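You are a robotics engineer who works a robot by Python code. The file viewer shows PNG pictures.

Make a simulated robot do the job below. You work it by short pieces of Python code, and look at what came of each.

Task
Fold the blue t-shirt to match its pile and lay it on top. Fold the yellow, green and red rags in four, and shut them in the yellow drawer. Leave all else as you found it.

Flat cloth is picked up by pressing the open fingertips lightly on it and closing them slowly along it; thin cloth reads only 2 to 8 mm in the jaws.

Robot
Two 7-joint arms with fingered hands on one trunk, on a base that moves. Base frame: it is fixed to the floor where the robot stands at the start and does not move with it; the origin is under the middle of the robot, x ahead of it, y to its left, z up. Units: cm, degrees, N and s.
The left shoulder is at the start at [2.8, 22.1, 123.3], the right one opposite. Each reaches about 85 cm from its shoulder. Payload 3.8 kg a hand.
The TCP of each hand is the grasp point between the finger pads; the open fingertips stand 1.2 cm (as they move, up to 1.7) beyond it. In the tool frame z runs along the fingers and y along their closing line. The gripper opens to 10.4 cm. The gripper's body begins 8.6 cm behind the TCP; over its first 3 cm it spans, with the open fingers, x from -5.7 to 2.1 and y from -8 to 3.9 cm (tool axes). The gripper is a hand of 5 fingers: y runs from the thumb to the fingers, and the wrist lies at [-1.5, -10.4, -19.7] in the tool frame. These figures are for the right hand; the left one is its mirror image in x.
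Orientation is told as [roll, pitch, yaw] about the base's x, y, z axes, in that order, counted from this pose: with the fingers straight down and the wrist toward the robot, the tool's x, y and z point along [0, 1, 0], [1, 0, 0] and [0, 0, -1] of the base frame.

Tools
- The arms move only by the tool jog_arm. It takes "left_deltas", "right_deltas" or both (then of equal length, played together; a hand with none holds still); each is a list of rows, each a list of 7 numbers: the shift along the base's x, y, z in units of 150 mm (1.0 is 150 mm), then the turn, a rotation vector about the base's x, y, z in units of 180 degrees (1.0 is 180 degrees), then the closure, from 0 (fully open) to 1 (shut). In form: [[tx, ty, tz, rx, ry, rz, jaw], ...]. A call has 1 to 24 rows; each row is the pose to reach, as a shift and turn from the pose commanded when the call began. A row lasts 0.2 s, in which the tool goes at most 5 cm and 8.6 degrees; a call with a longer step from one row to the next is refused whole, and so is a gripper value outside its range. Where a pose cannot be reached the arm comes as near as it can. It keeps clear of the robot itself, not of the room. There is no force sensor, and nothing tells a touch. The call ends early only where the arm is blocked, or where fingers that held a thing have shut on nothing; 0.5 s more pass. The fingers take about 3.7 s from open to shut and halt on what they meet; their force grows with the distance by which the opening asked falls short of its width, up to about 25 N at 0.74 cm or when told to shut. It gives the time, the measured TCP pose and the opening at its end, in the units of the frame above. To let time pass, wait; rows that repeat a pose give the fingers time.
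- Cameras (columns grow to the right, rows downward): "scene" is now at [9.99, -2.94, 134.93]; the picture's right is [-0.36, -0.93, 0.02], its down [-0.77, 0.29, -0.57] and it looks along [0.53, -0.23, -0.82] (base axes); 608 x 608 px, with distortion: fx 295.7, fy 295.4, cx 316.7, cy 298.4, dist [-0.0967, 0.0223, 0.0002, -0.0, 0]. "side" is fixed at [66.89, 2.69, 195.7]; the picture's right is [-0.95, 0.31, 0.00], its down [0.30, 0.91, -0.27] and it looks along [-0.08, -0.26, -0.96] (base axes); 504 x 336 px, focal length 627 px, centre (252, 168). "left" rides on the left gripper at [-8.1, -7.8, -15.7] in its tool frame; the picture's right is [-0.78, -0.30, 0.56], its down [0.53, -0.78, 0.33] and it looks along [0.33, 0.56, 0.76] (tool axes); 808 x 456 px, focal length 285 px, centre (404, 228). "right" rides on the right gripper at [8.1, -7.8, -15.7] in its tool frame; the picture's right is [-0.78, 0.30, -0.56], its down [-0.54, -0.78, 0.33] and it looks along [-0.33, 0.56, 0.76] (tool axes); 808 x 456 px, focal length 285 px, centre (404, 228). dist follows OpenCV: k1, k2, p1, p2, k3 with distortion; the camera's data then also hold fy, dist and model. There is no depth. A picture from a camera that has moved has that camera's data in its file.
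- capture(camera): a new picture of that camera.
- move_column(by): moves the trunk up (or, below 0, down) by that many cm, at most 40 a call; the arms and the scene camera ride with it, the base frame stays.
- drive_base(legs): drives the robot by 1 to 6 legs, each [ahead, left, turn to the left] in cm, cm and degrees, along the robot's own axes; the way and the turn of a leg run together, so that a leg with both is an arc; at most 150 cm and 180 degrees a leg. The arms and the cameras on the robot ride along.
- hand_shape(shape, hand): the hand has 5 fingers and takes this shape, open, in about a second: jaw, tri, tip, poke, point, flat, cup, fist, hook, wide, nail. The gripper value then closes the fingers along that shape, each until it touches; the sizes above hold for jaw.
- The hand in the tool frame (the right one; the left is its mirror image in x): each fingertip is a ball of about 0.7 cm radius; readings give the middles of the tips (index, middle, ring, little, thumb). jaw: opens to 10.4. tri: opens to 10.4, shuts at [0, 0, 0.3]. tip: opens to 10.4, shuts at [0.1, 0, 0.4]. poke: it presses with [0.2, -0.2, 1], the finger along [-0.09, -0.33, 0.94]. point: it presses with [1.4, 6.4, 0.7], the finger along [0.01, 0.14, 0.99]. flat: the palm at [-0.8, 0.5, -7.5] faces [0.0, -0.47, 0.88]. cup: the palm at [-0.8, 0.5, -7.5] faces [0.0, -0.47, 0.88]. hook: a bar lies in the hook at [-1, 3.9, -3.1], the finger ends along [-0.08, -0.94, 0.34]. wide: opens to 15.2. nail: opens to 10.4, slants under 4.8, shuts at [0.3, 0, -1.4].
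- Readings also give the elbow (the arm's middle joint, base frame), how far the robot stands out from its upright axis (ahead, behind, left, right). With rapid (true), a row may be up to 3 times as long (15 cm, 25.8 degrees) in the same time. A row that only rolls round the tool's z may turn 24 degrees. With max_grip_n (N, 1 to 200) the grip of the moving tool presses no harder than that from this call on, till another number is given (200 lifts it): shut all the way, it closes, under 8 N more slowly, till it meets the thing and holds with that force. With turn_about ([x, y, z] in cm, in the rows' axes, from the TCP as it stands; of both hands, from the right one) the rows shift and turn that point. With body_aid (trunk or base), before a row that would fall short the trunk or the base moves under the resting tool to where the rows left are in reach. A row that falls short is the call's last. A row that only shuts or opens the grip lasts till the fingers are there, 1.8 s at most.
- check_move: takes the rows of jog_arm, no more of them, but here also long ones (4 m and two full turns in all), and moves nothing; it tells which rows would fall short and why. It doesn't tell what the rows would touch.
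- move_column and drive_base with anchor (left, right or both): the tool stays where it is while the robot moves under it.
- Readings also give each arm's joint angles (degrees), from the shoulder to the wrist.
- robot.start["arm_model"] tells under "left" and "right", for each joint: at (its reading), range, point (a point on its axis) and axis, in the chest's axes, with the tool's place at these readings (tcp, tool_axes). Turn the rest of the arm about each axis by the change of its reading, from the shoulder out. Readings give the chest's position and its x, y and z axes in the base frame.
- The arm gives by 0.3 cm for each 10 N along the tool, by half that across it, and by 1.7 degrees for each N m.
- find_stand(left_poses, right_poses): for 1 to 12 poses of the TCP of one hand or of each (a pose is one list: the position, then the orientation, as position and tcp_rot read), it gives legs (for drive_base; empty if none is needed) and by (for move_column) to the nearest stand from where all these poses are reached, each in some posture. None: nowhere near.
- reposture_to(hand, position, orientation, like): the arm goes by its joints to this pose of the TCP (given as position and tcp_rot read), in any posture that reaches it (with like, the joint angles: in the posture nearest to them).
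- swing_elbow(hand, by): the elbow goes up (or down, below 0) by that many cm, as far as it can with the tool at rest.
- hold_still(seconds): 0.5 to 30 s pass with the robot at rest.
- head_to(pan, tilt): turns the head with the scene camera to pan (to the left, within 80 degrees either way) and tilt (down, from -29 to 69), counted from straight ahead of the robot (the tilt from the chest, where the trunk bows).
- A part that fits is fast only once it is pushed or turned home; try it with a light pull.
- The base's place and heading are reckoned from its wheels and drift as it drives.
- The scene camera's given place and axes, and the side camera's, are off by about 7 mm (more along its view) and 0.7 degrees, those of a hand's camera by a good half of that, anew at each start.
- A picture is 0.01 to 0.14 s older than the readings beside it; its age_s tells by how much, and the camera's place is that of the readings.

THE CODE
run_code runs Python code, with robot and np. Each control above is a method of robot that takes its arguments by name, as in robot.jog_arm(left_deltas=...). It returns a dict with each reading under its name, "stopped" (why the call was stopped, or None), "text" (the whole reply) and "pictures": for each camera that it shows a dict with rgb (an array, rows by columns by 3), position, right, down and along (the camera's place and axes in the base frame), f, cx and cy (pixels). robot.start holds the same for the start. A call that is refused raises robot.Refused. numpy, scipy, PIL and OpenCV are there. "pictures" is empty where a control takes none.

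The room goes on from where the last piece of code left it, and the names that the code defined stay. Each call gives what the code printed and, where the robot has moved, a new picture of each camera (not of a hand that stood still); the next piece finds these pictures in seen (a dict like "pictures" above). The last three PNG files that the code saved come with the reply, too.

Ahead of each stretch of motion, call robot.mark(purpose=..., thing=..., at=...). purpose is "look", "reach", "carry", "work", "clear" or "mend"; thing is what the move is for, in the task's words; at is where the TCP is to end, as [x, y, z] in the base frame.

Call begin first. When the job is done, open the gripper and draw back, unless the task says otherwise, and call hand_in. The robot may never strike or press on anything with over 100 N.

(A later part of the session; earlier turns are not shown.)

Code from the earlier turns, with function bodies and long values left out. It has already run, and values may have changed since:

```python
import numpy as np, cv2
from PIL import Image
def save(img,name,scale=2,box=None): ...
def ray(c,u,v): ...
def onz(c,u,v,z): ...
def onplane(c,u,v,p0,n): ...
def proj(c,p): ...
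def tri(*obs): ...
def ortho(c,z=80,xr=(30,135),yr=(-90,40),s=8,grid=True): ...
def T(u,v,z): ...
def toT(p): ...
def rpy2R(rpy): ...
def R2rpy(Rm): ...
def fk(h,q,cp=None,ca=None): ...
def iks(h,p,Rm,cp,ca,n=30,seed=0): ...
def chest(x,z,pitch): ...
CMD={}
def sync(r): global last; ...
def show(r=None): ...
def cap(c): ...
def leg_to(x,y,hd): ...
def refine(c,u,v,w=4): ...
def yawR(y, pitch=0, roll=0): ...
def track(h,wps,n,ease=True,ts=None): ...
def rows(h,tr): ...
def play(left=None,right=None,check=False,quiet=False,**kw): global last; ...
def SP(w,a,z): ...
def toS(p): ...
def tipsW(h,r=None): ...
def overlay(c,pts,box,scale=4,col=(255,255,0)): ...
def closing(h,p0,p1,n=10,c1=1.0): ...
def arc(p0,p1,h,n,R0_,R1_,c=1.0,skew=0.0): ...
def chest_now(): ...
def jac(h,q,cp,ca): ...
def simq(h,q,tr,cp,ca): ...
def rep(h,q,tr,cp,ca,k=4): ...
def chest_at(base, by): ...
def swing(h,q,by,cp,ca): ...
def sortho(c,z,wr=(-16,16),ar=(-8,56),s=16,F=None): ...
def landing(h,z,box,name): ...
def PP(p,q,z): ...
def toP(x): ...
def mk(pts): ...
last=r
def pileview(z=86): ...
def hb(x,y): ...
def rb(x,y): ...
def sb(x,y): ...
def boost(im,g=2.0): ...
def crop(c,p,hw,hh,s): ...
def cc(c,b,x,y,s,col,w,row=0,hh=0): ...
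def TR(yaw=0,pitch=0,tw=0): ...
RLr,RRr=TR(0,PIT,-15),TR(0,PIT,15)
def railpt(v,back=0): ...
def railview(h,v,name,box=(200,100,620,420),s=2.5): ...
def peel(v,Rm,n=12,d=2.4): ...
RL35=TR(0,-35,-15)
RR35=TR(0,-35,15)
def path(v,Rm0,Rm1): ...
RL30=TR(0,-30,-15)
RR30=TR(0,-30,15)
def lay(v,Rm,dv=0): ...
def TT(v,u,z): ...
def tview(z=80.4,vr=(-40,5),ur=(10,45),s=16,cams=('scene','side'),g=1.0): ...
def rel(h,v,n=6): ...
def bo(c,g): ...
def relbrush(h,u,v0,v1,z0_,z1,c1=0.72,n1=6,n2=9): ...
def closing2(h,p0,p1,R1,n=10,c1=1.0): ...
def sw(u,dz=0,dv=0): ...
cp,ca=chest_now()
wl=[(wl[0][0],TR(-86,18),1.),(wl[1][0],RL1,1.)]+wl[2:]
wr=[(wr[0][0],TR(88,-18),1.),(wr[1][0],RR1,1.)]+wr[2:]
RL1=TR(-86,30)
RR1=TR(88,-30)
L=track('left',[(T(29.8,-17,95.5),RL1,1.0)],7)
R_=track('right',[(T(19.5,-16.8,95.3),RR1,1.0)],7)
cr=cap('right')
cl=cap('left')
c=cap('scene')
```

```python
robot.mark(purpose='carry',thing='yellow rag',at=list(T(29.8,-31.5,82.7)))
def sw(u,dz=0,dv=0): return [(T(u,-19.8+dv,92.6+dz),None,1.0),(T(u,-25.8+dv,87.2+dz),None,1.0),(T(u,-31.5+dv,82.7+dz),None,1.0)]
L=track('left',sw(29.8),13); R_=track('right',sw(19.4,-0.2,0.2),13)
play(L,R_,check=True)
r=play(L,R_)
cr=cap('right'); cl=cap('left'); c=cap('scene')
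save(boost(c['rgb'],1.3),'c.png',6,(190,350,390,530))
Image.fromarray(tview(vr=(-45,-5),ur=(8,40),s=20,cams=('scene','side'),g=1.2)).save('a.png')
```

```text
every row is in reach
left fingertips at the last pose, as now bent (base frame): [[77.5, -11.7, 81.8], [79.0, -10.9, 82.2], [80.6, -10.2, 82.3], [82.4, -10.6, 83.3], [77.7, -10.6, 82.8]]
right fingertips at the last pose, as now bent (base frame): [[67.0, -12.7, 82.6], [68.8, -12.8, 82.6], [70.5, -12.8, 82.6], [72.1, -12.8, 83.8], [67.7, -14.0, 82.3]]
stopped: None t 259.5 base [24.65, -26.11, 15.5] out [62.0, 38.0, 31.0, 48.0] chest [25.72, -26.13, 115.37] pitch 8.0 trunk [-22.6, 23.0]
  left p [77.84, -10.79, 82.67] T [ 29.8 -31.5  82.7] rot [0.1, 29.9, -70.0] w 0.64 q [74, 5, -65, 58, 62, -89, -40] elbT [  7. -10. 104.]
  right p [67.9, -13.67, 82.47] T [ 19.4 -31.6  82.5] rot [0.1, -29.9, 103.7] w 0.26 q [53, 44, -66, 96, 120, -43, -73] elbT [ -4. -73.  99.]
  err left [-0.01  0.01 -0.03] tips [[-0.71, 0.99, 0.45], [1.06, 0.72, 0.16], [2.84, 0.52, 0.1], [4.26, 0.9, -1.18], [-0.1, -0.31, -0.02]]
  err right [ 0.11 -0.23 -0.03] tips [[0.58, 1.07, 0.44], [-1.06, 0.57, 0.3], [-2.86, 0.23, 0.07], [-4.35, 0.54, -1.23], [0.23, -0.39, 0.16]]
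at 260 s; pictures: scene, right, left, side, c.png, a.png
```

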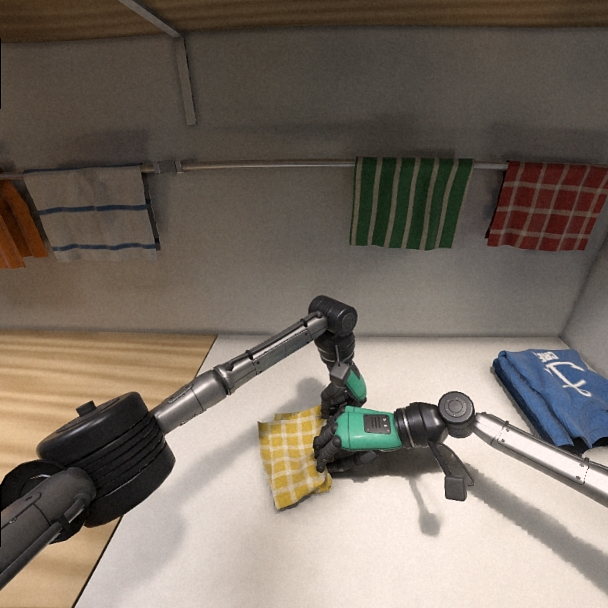

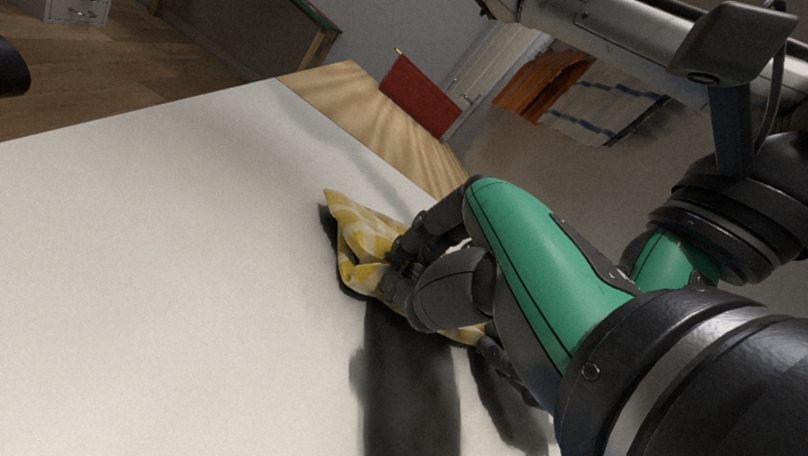

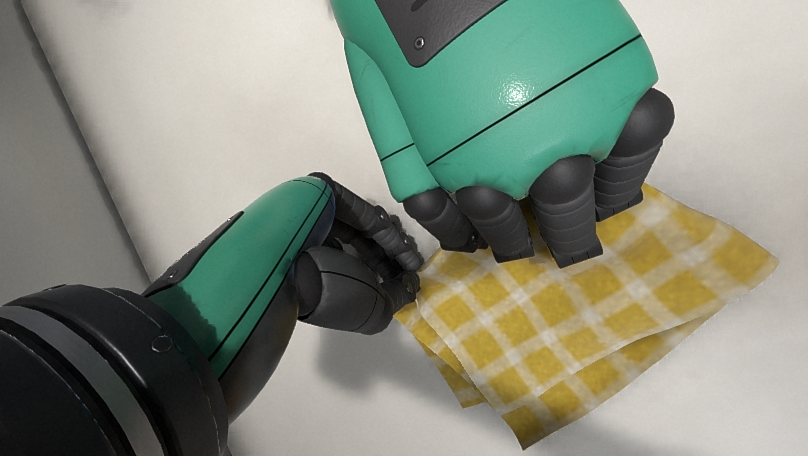

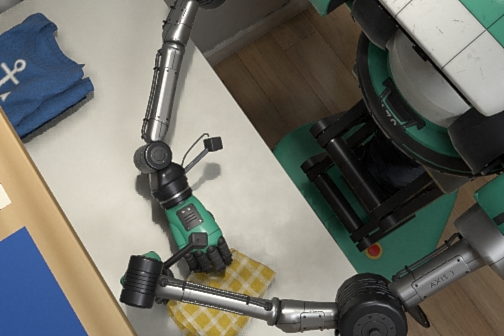

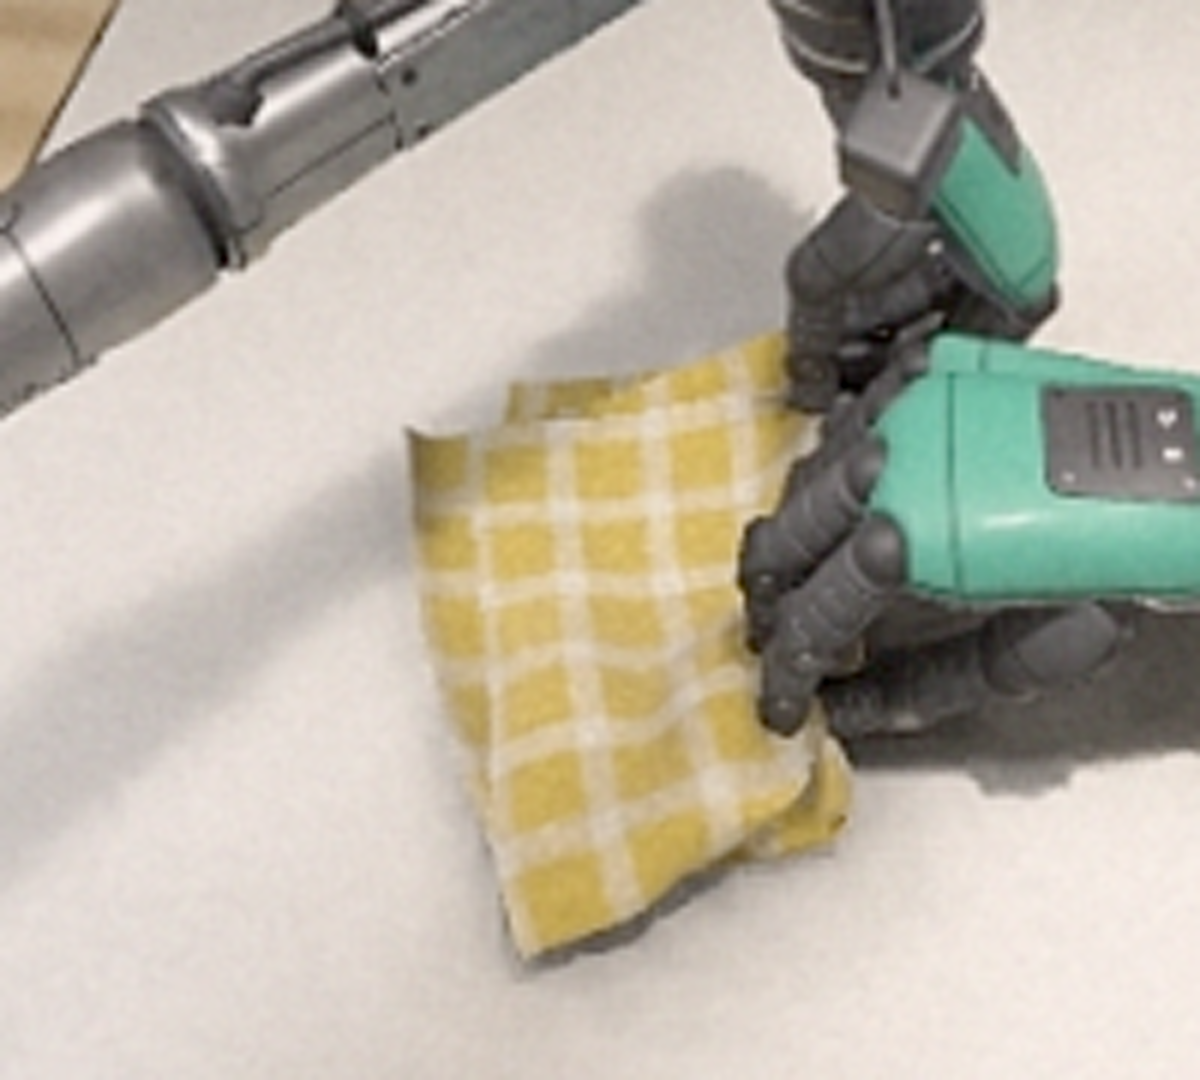

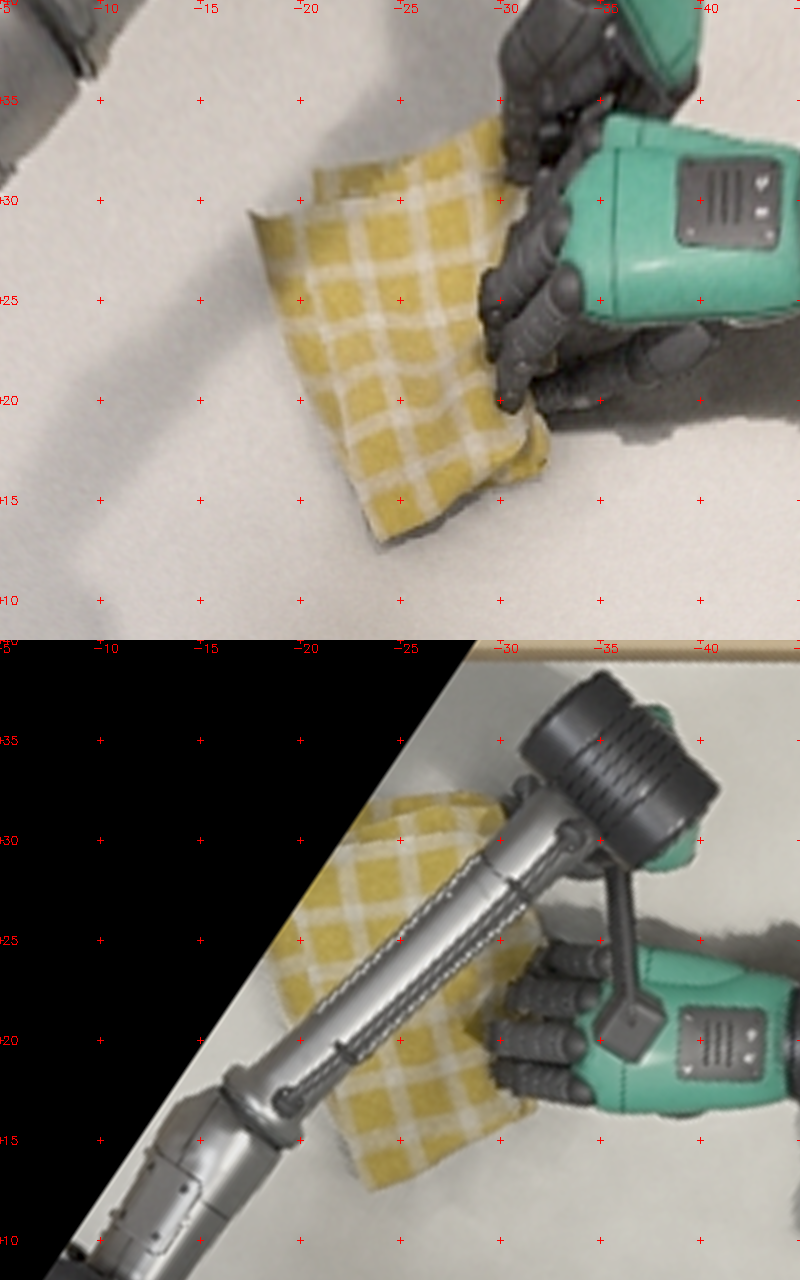

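```python
robot.mark(purpose='clear',thing='yellow rag',at=list(T(31,-33,92)))
def rel2(h,p1,n=6,c1=0.72):
    p0,Rm,c0=CMD[h]
    return [(p0*(1-s)+np.array(p1)*s,Rm,1-(1-c1)*s) for s in np.arange(1,n+1)/n]
L=rel2('left',T(29.8,-32.2,82.9)); R_=rel2('right',T(19.4,-32.0,82.7))
r=play(L,R_,quiet=True)
L=track('left',[(T(29.8,-33.6,85.5),None,0.7),(T(32,-34,94),TR(-70,12),0.65)],8); R_=track('right',[(T(19.4,-33.6,85.2),None,0.7),(T(22,-43,93),TR(70,-30),0.65)],8)
play(L,R_,check=True)
r=play(L,R_)
cr=cap('right'); cl=cap('left'); c=cap('scene'); cs=cap('side')
Image.fromarray(np.hstack([sortho(bo(k,g),80.6,(8,38),(-39,-14),22,T) for k,g in ((c,1.2),(cs,1.2),(cl,1.3))])).save('a.png')
save(boost(c['rgb'],1.3),'c.png',7,(230,380,380,530))
```

```text
every row is in reach
left fingertips at the last pose, as now bent (base frame): [[81.4, -14.5, 93.2], [82.8, -13.6, 93.1], [84.2, -12.7, 93.5], [85.7, -12.2, 94.7], [79.3, -10.7, 94.2]]
right fingertips at the last pose, as now bent (base frame): [[73.1, -22.2, 93.7], [74.8, -22.3, 93.8], [76.5, -22.5, 94.2], [77.9, -23.1, 95.3], [73.4, -26.0, 91.7]]
stopped: None t 263.4 base [24.65, -26.11, 15.5] out [65.0, 38.0, 33.0, 56.0] chest [25.7, -26.14, 115.41] pitch 8.0 trunk [-22.6, 23.0]
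  left p [80.69, -12.63, 94.03] T [ 32. -34.  94.] rot [0.2, 12.0, -54.2] w 3.68 q [76, 10, -51, 68, 65, -88, -24] elbT [  7.  -8. 106.]
  right p [73.57, -24.24, 93.0] T [ 22.  -43.3  93. ] rot [0.0, -30.3, 85.6] w 3.56 q [54, 68, -56, 112, 125, -36, -59] elbT [-10. -80. 107.]
  err left [ 0.04 -0.03  0.03] tips [[-0.58, 2.47, 0.35], [1.05, 2.5, 0.39], [2.84, 2.63, -0.07], [4.3, 2.62, -1.19], [-0.02, -2.6, 0.25]]
  err right [ 0.09 -0.25  0.  ] tips [[0.63, 2.5, 0.41], [-1.08, 2.52, 0.45], [-2.86, 2.58, -0.03], [-4.28, 2.64, -1.26], [-0.02, -2.63, 0.29]]
at 263 s; pictures: scene, right, left, side, a.png, c.png
```

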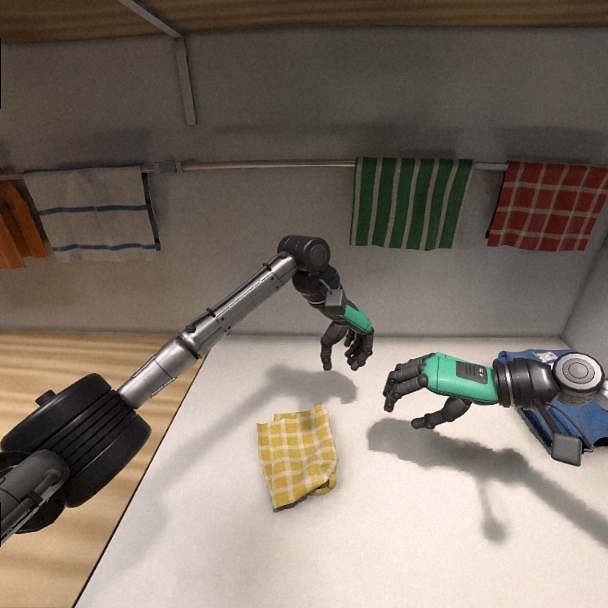

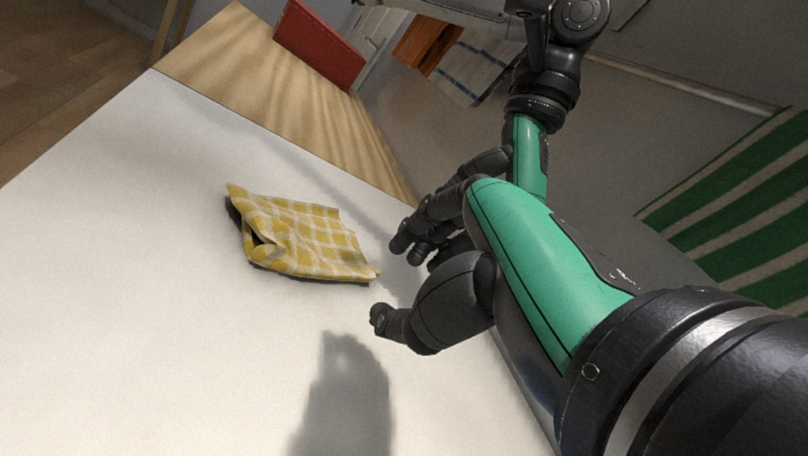

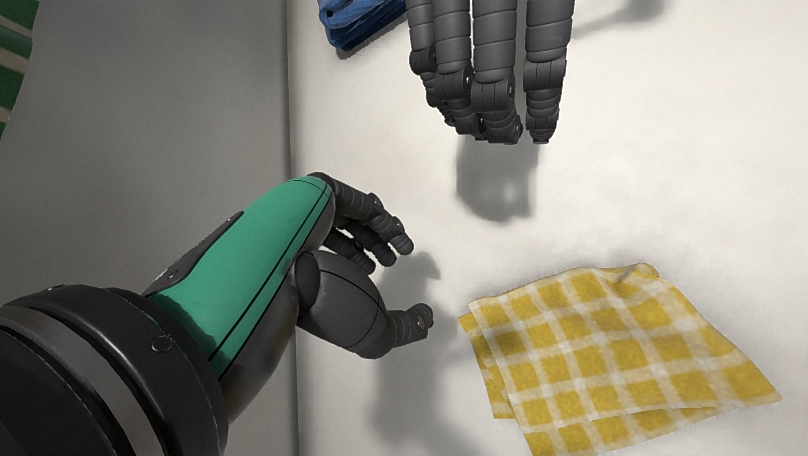

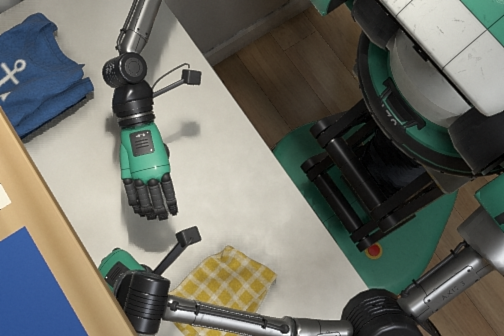

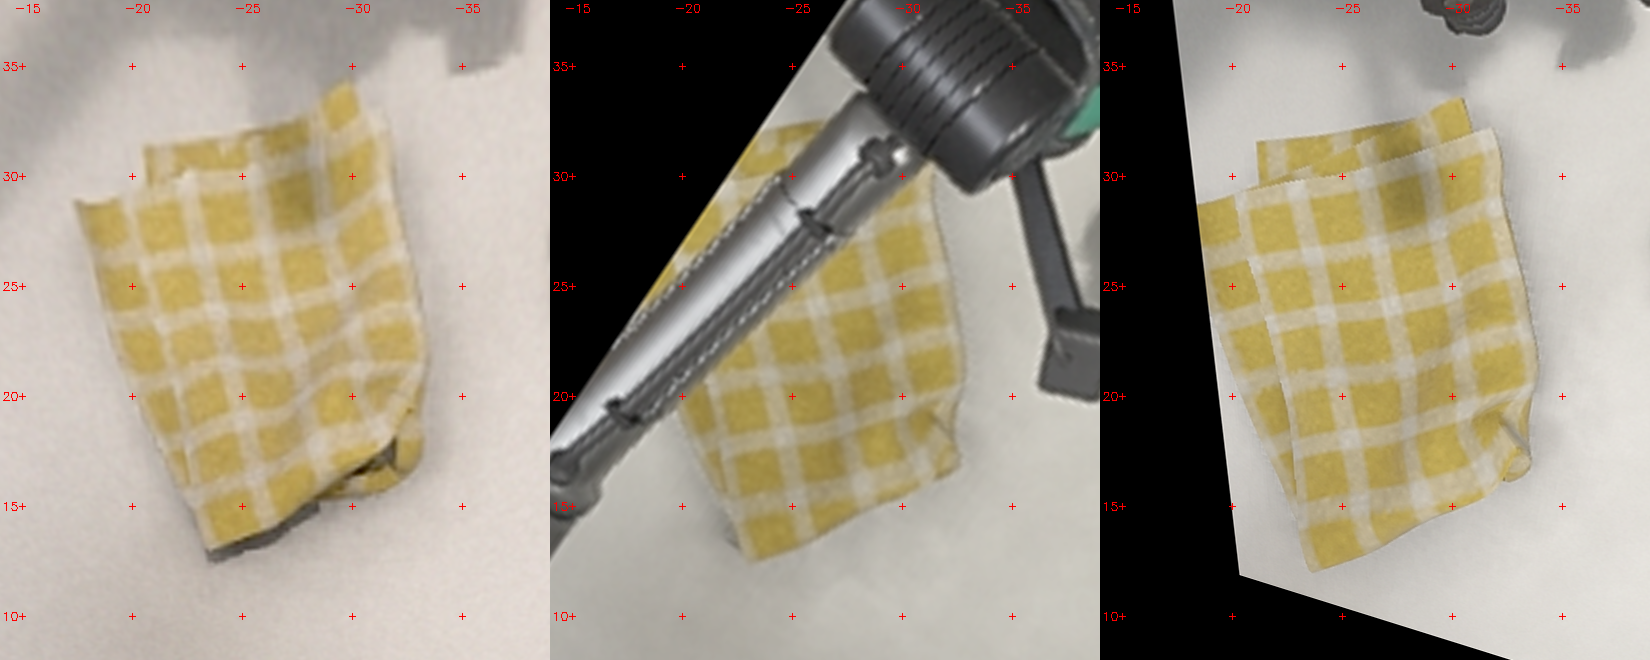

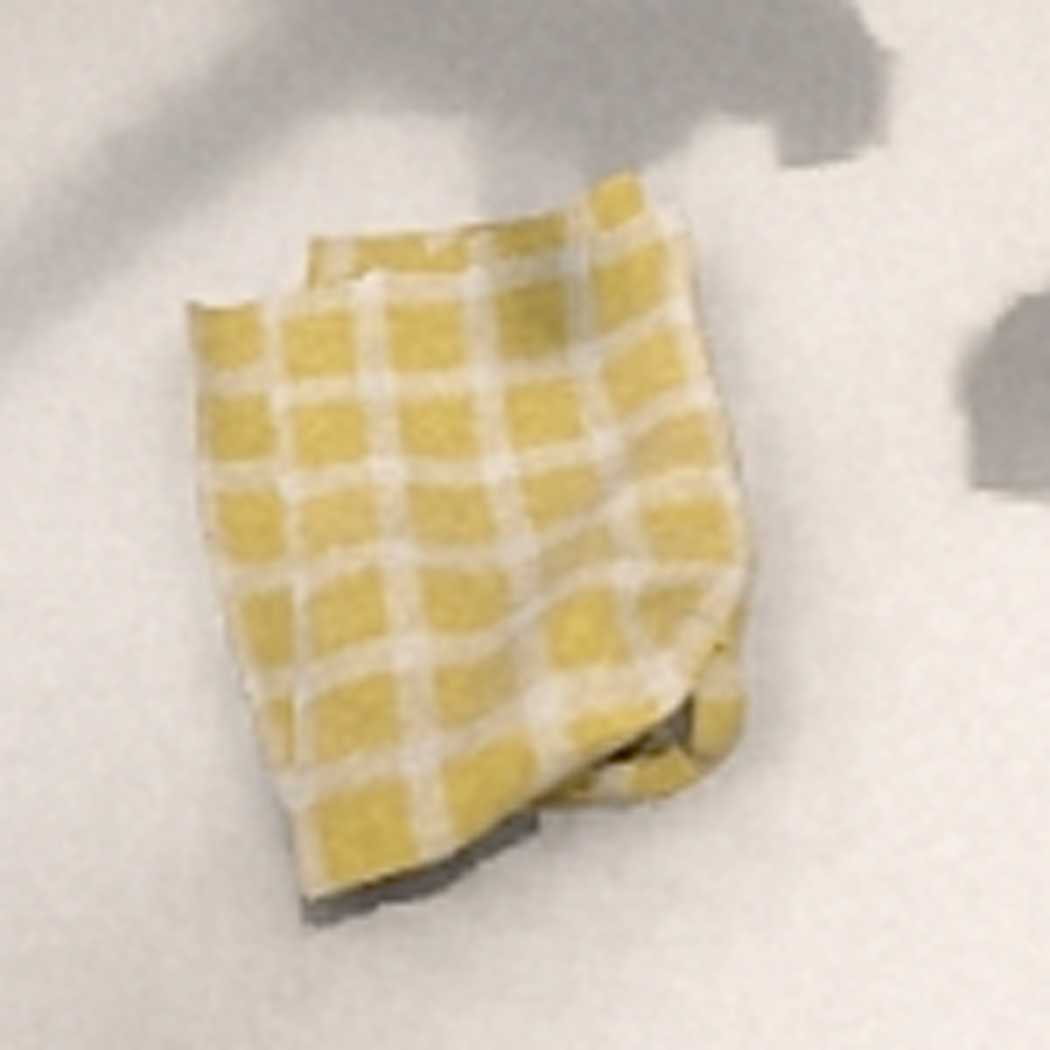

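```python
c=cap('scene')
def railortho(c,uu=53.0,vr=(-95,-30),zr=(100,135),s=18,g=1.8):
    F=lambda a,b,z: T(uu,b,a)
    return sortho(bo(c,g),0,zr,vr,s,F)
Image.fromarray(railortho(c)).save('a.png')
vl,vr=-38.8,-56.8
cp,ca=chest_now()
L=track('left',[(T(39,-37,112),TR(-30,-25,-8),0.62),(railpt(vl,7),RLr,0.62),(railpt(vl,3.5),RLr,0.62)],22)
R_=track('right',[(T(35,-54,112),TR(30,-40,8),0.62),(railpt(vr,7),RRr,0.62),(railpt(vr,3.5),RRr,0.62)],22)
def rest(v,Rr,R35,R30): 
    seq=[(railpt(v,-0.5),Rr),(railpt(v,2.4),Rr),(T(46,v,130.5),Rr),(T(38,v,130.5),Rr),(T(34.5,v,124),Rr),(T(35,v,101.5),R35),(T(32,v,93.6),R35),(T(18.5,v,82.8),R30)]
    return [(p,Rm,1.0) for p,Rm in seq]
ql=rep('left',last['left_joint angles'],L,cp,ca,5); qr=rep('right',last['right_joint angles'],R_,cp,ca,5)
print('--')
ql=rep('left',ql,rest(vl,RLr,RL35,RL30),cp,ca,1); qr=rep('right',qr,rest(vr,RRr,RR35,RR30),cp,ca,1)
print('--')
sl_=[(T(21,-41,90),TR(-25,-16,-9),1),(T(30.5,-48,85),TR(-82,0),1),(T(30.5,-48,81.2),TR(-82,0),1),(T(30.5,-46,96),TR(-82,0),1),(T(30,-35,97),TR(-86,-30),1),(T(30,-20.5,84),TR(-86,-30),1)]
sr_=[(T(18,-55,90),TR(25,-16,9),1),(T(19.8,-48,85),TR(86,0),1),(T(19.8,-48,81.2),TR(86,0),1),(T(19.8,-46,96),TR(86,0),1),(T(19.3,-35,97),TR(88,30),1),(T(19.3,-20.5,84),TR(88,30),1)]
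rep('left',ql,sl_,cp,ca,1); rep('right',qr,sr_,cp,ca,1)
play(L,R_,check=True)
```

```text
left 0 [75, 10, -51, 70, 65, -87, -22] elbT [  7.  -7. 105.] wrT [ 31. -27. 116.] res 0.0
   left 5 [73, 14, -45, 80, 60, -79, -7] elbT [  7.  -5. 105.] wrT [ 28. -25. 119.] res 0.0
   left 10 [74, 13, -40, 85, 47, -69, 15] elbT [  7.  -5. 105.] wrT [ 26. -24. 124.] res 0.0
   left 15 [89, 4, -39, 73, 27, -65, 32] elbT [  9. -10. 113.] wrT [ 26. -28. 134.] res 0.0
   left 20 [99, -5, -41, 50, 13, -53, 43] elbT [  8. -15. 118.] wrT [ 30. -32. 136.] res 0.0
   left 21 [99, -6, -41, 48, 12, -50, 43] elbT [  8. -15. 117.] wrT [ 31. -32. 135.] res 0.0
   right 0 [55, 68, -56, 112, 125, -35, -57] elbT [-10. -80. 107.] wrT [ 17. -62. 106.] res 0.0
   right 5 [60, 74, -53, 111, 126, -30, -45] elbT [-12. -82. 110.] wrT [ 17. -67. 112.] res 0.0
   right 10 [78, 71, -57, 104, 99, -28, -5] elbT [ -9. -81. 112.] wrT [ 20. -68. 121.] res 0.0
   right 15 [98, 54, -58, 84, 74, -41, 19] elbT [ -2. -76. 116.] wrT [ 24. -65. 134.] res 0.0
   right 20 [104, 41, -61, 66, 63, -40, 25] elbT [  3. -72. 119.] wrT [ 30. -63. 136.] res 0.0
   right 21 [103, 40, -61, 64, 63, -39, 24] elbT [  3. -71. 118.] wrT [ 31. -63. 135.] res 0.0
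--
   left 0 [100, -9, -41, 37, 12, -42, 43] elbT [  8. -17. 118.] wrT [ 33. -32. 132.] res 0.0
   left 1 [99, -7, -41, 45, 12, -48, 43] elbT [  8. -15. 118.] wrT [ 31. -32. 134.] res 0.0
   left 2 [95, -2, -41, 66, 11, -62, 46] elbT [  9. -13. 116.] wrT [ 25. -32. 136.] res 0.0
   left 3 [90, 3, -42, 88, 10, -77, 49] elbT [  9. -11. 113.] wrT [ 17. -32. 136.] res 0.0
   left 4 [80, 7, -45, 102, 5, -81, 54] elbT [  8.  -9. 108.] wrT [ 14. -32. 130.] res 0.0
   left 5 [58, 15, -55, 104, -5, -70, 65] elbT [ 3. -5. 98.] wrT [ 16. -32. 111.] res 0.0
   left 6 [48, 18, -60, 107, -15, -66, 72] elbT [-1. -4. 94.] wrT [ 13. -32. 103.] res 0.0
   left 7 [31, 24, -71, 118, -32, -71, 83] elbT [-9. -1. 90.] wrT [  0. -32.  94.] res 0.0
   right 0 [101, 36, -61, 56, 65, -34, 19] elbT [  4. -69. 118.] wrT [ 33. -63. 132.] res 0.0
   right 1 [102, 39, -61, 62, 64, -37, 23] elbT [  3. -71. 118.] wrT [ 31. -63. 134.] res 0.0
   right 2 [103, 48, -60, 79, 60, -44, 32] elbT [  0. -74. 118.] wrT [ 25. -63. 136.] res 0.0
   right 3 [101, 61, -57, 99, 59, -50, 42] elbT [ -5. -79. 117.] wrT [ 17. -63. 136.] res 0.0
   right 4 [93, 73, -58, 114, 53, -44, 53] elbT [-10. -81. 115.] wrT [ 14. -63. 130.] res 0.0
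   right 5 [71, 76, -67, 116, 26, -31, 74] elbT [-12. -82. 111.] wrT [ 16. -63. 111.] res 0.0
   right 6 [57, 78, -67, 119, -1, -28, 94] elbT [-13. -82. 110.] wrT [ 13. -63. 103.] res 0.0
   right 7 [37, 89, -74, 131, -40, -36, 128] elbT [-18. -83. 112.] wrT [  0. -63.  94.] res 0.0
--
   left 0 [51, 24, -62, 118, 17, -70, 53] elbT [-1. -1. 95.] wrT [  9. -30. 106.] res 0.0
   left 1 [75, -4, -66, 49, 79, -63, -39] elbT [  7. -15. 105.] wrT [ 31. -37. 105.] res 0.0
   left 2 [73, -6, -67, 45, 79, -59, -43] elbT [  6. -16. 104.] wrT [ 31. -37. 101.] res 0.0
   left 3 [84, 1, -63, 58, 82, -72, -32] elbT [  8. -12. 109.] wrT [ 31. -35. 116.] res 0.0
   left 4 [61, 25, -43, 80, 102, -65, -55] elbT [  3.   0. 100.] wrT [ 30. -16. 109.] res 0.0
   left 5 [49, 34, -36, 68, 112, -73, -81] elbT [-2.  5. 97.] wrT [30. -2. 96.] res 0.0
   right 0 [18, 98, -31, 133, 61, -16, 35] elbT [-19. -83. 118.] wrT [  6. -66. 106.] res 0.0
   right 1 [44, 50, -39, 104, 89, -77, -51] elbT [ -7. -76. 100.] wrT [ 21. -59. 105.] res 0.0
   right 2 [41, 49, -41, 102, 87, -73, -54] elbT [ -8. -75.  99.] wrT [ 21. -59. 101.] res 0.0
   right 3 [56, 48, -36, 108, 93, -87, -39] elbT [ -4. -75. 103.] wrT [ 21. -57. 116.] res 0.0
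   right 4 [79, 19, -60, 95, 75, -107, -20] elbT [  7. -61. 107.] wrT [ 21. -34. 119.] res 0.0
   right 5 [73, -5, -73, 68, 63, -91, -20] elbT [  6. -49. 104.] wrT [ 21. -20. 106.] res 0.0
every row is in reach
left fingertips at the last pose, as now bent (base frame): [[102.5, -12.1, 130.4], [102.3, -10.5, 130.0], [102.0, -8.7, 130.1], [101.0, -7.2, 130.7], [98.9, -12.5, 126.7]]
right fingertips at the last pose, as now bent (base frame): [[107.1, -28.4, 130.4], [107.8, -29.9, 130.1], [108.4, -31.5, 130.1], [108.4, -33.4, 130.8], [103.8, -29.9, 126.8]]
at 263 s; pictures: scene, side, a.png
```

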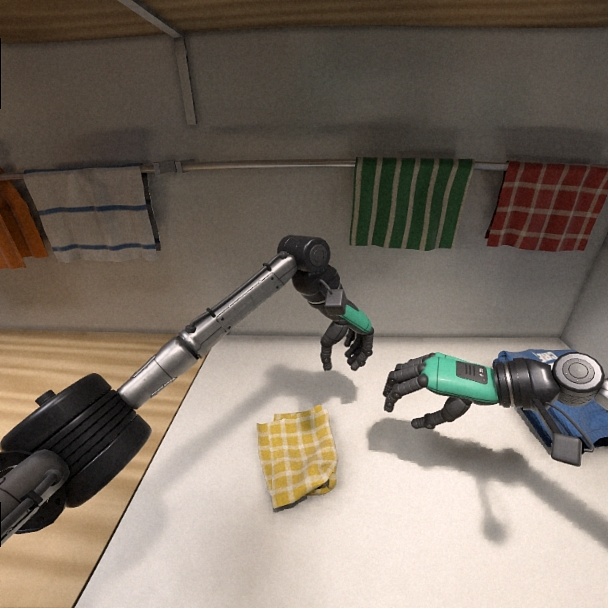

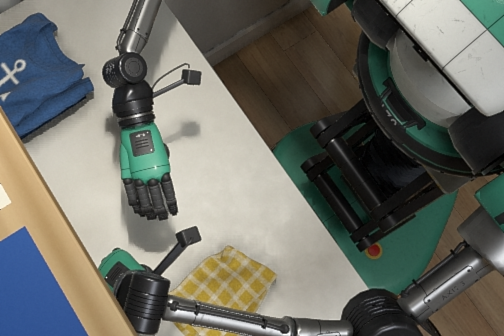

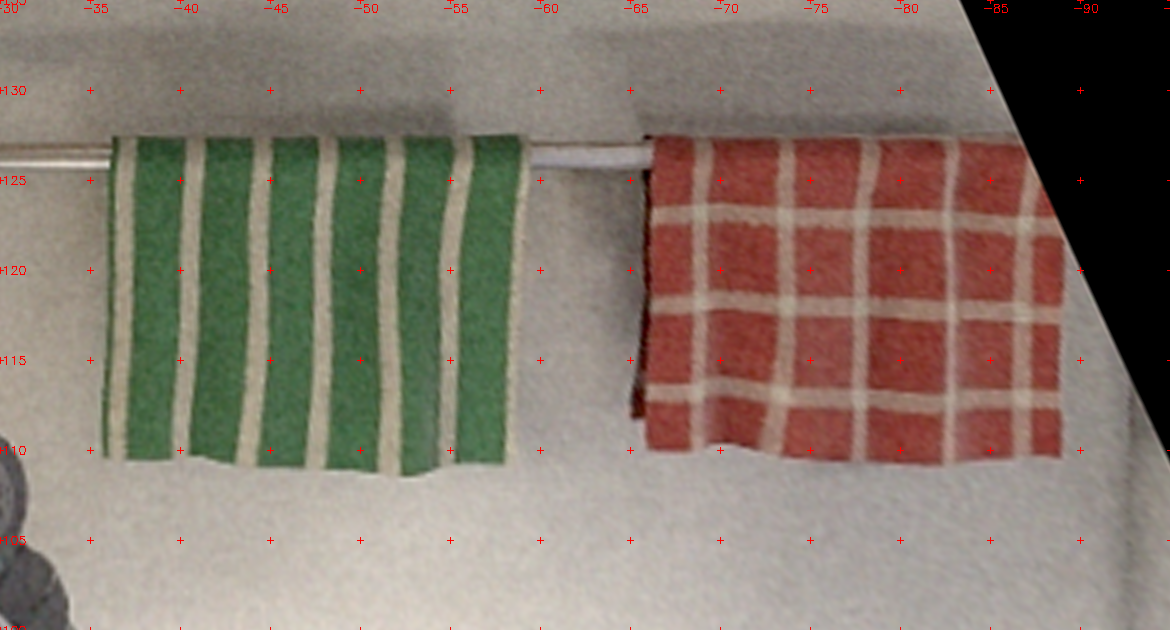

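```python
robot.mark(purpose='reach',thing='green rag',at=list(railpt(vl,3.5)))
r=play(L,R_)
railview('left',vl,'a.png',box=(250,120,600,400),s=3.5); railview('right',vr,'b.png',box=(210,120,560,400),s=3.5)
c=cap('scene'); save(boost(c['rgb'],1.6),'c.png',5,(300,70,540,270))
```

```text
stopped: None t 268.3 base [24.65, -26.11, 15.5] out [81.0, 38.0, 31.0, 46.0] chest [25.79, -26.11, 115.31] pitch 8.1 trunk [-22.6, 23.0]
  left p [100.46, -11.99, 128.78] T [ 51.2 -38.8 128.8] rot [-14.7, -45.1, 15.4] w 3.96 q [103, -2, -54, 48, 21, -49, 50] elbT [  8. -13. 119.]
  right p [105.41, -29.55, 128.74] T [ 51.2 -57.  128.7] rot [14.8, -45.0, 15.7] w 3.92 q [104, 40, -61, 64, 63, -39, 24] elbT [  3. -71. 119.]
  err left [0.05 0.01 0.01] tips [[-0.58, 2.78, 0.42], [1.14, 2.63, 0.35], [2.8, 2.73, -0.06], [4.31, 2.84, -1.23], [-0.02, -2.81, 0.3]]
  err right [ 0.09 -0.23 -0.03] tips [[0.55, 2.71, 0.37], [-1.13, 2.66, 0.44], [-2.76, 2.75, -0.02], [-4.33, 2.85, -1.13], [-0.07, -2.66, 0.28]]
at 268 s; pictures: scene, right, left, side, a.png, b.png, c.png
```

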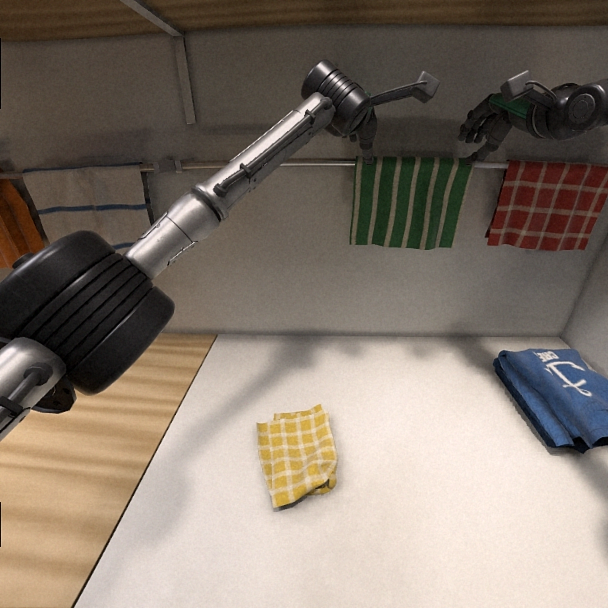

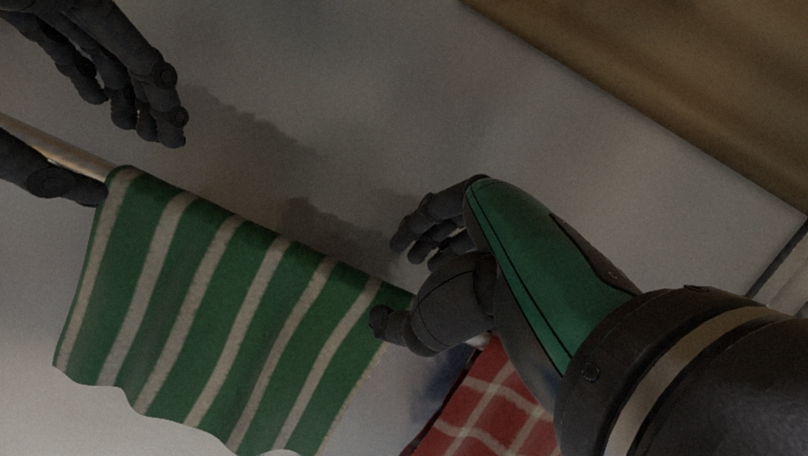

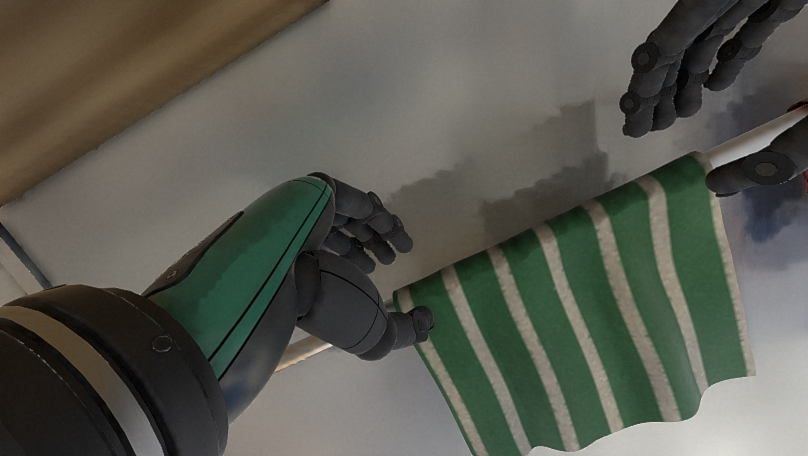

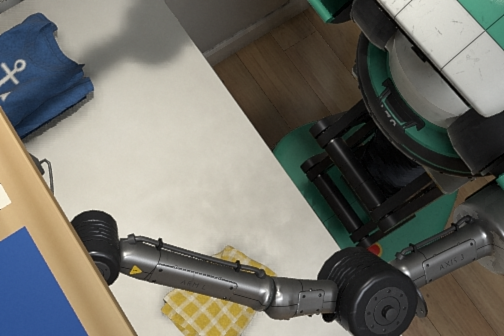

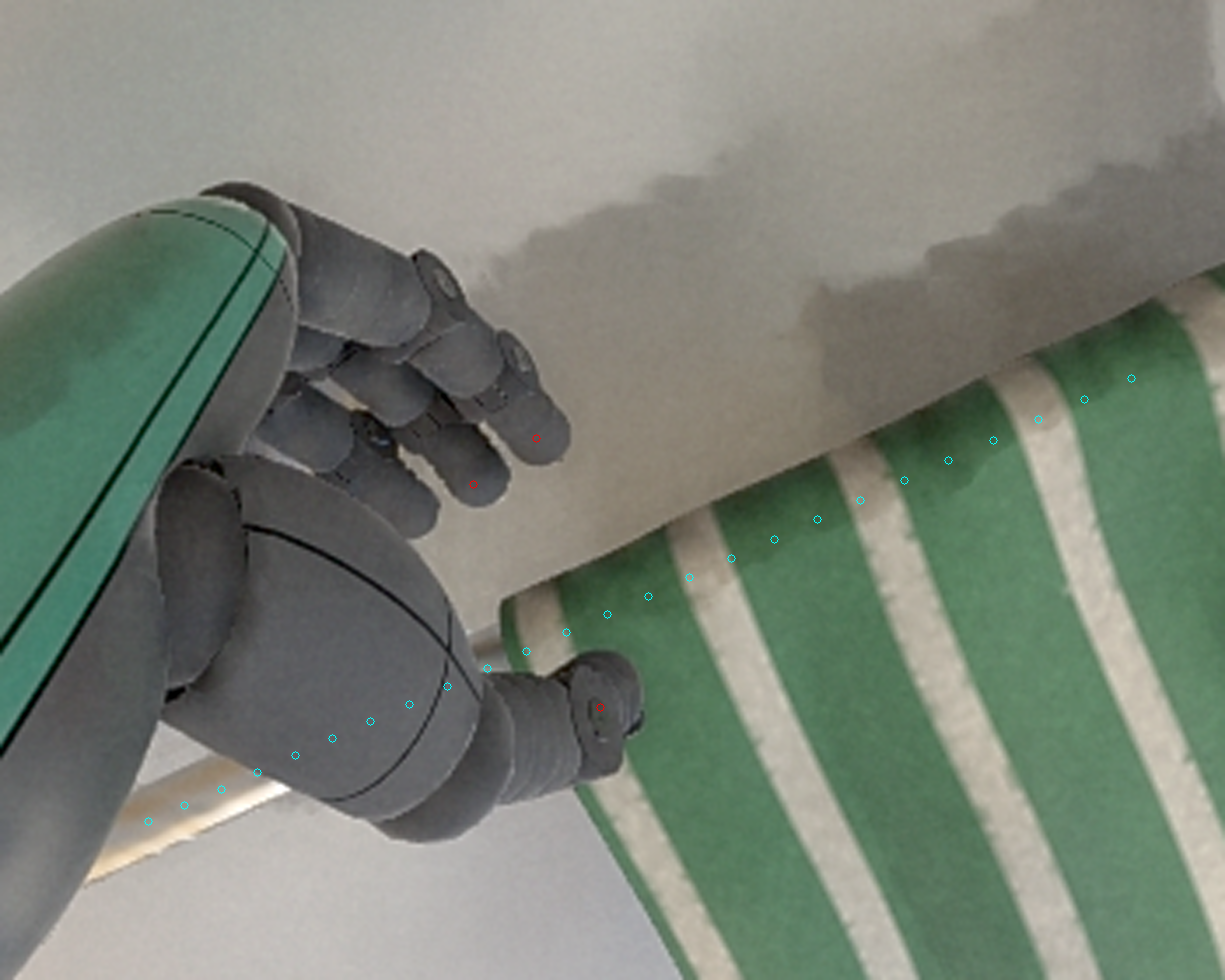

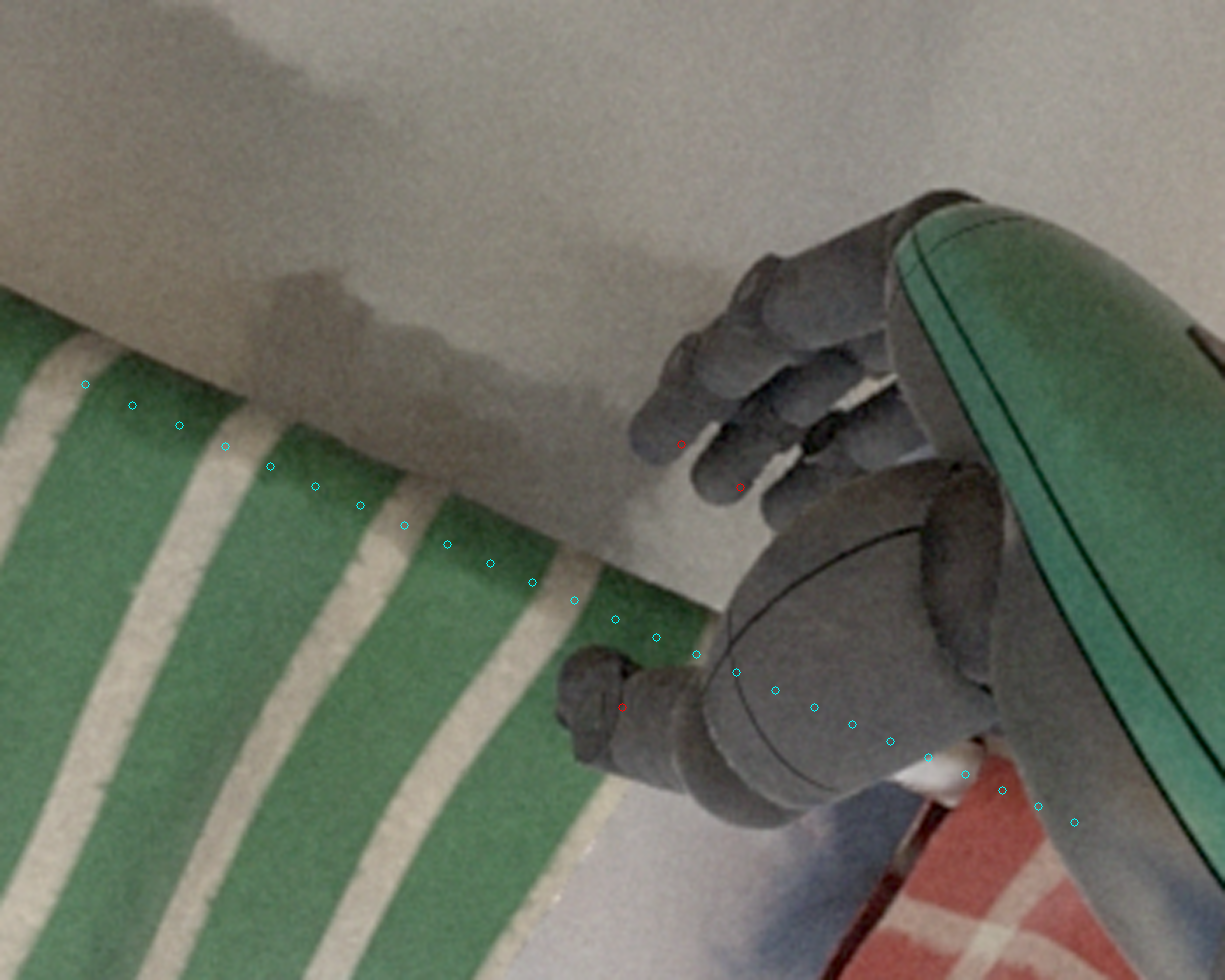

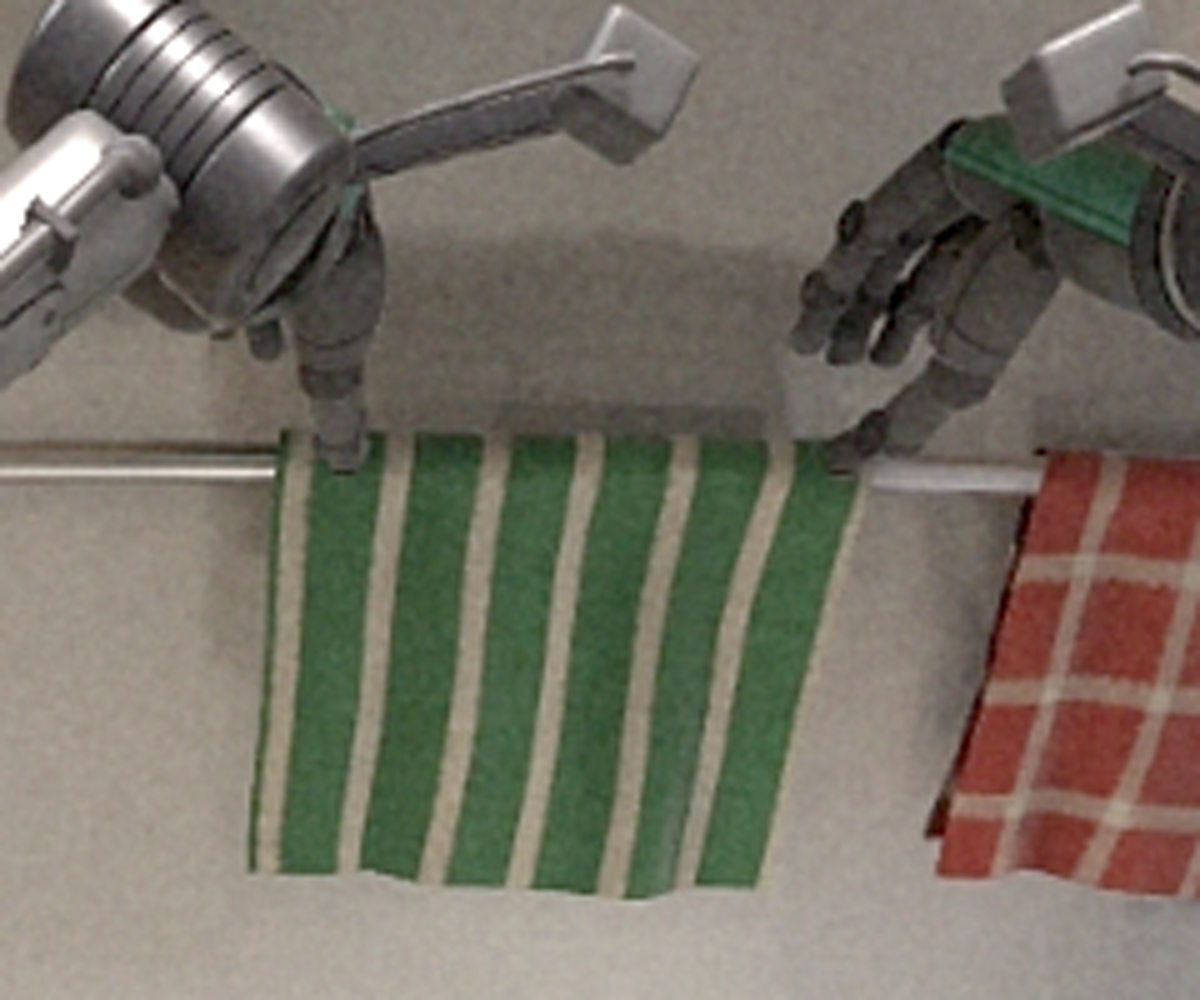

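```python
CMD['right'][0]=CMD['right'][0]+np.array([0.1,-0.24,0])
robot.mark(purpose='reach',thing='green rag',at=list(railpt(vl,-0.4)))
def goin(h,v,Rm):
    tr=track(h,[(railpt(v,-0.4),Rm,0.62)],5)
    tr+=[(railpt(v,-0.4),Rm,0.62+0.38*s) for s in np.arange(1,9)/8]
    return tr
r=play(goin('left',vl,RLr),goin('right',vr,RRr),max_grip_n=8)
railview('left',vl,'a.png',box=(250,120,600,400),s=3.5); railview('right',vr,'b.png',box=(210,120,560,400),s=3.5)
```

```text
stopped: None t 272.8 base [24.65, -26.11, 15.5] out [83.0, 38.0, 31.0, 44.0] chest [25.72, -26.15, 115.34] pitch 8.0 trunk [-22.6, 23.0]
  left p [103.07, -11.21, 126.07] T [ 54.  -38.8 126.1] rot [-14.7, -45.1, 15.3] w 1.72 q [107, -3, -64, 37, 28, -40, 53] elbT [  8. -15. 120.]
  right p [107.92, -28.6, 126.01] T [ 53.9 -56.8 126. ] rot [14.7, -45.0, 15.8] w 2.08 q [102, 36, -62, 57, 65, -34, 20] elbT [  4. -69. 118.]
  err left [0.   0.04 0.06] tips [[-0.64, 1.65, 0.38], [1.09, 1.36, 0.4], [2.73, 1.16, 0.11], [4.32, 1.31, -1.2], [-0.02, -1.49, 0.17]]
  err right [-0.05 -0.03  0.  ] tips [[0.6, 1.53, 0.41], [-1.11, 1.75, 0.33], [-2.8, 1.64, 0.25], [-4.27, 1.45, -1.13], [0.09, -1.45, 0.22]]
at 273 s; pictures: scene, right, left, side, a.png, b.png
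```

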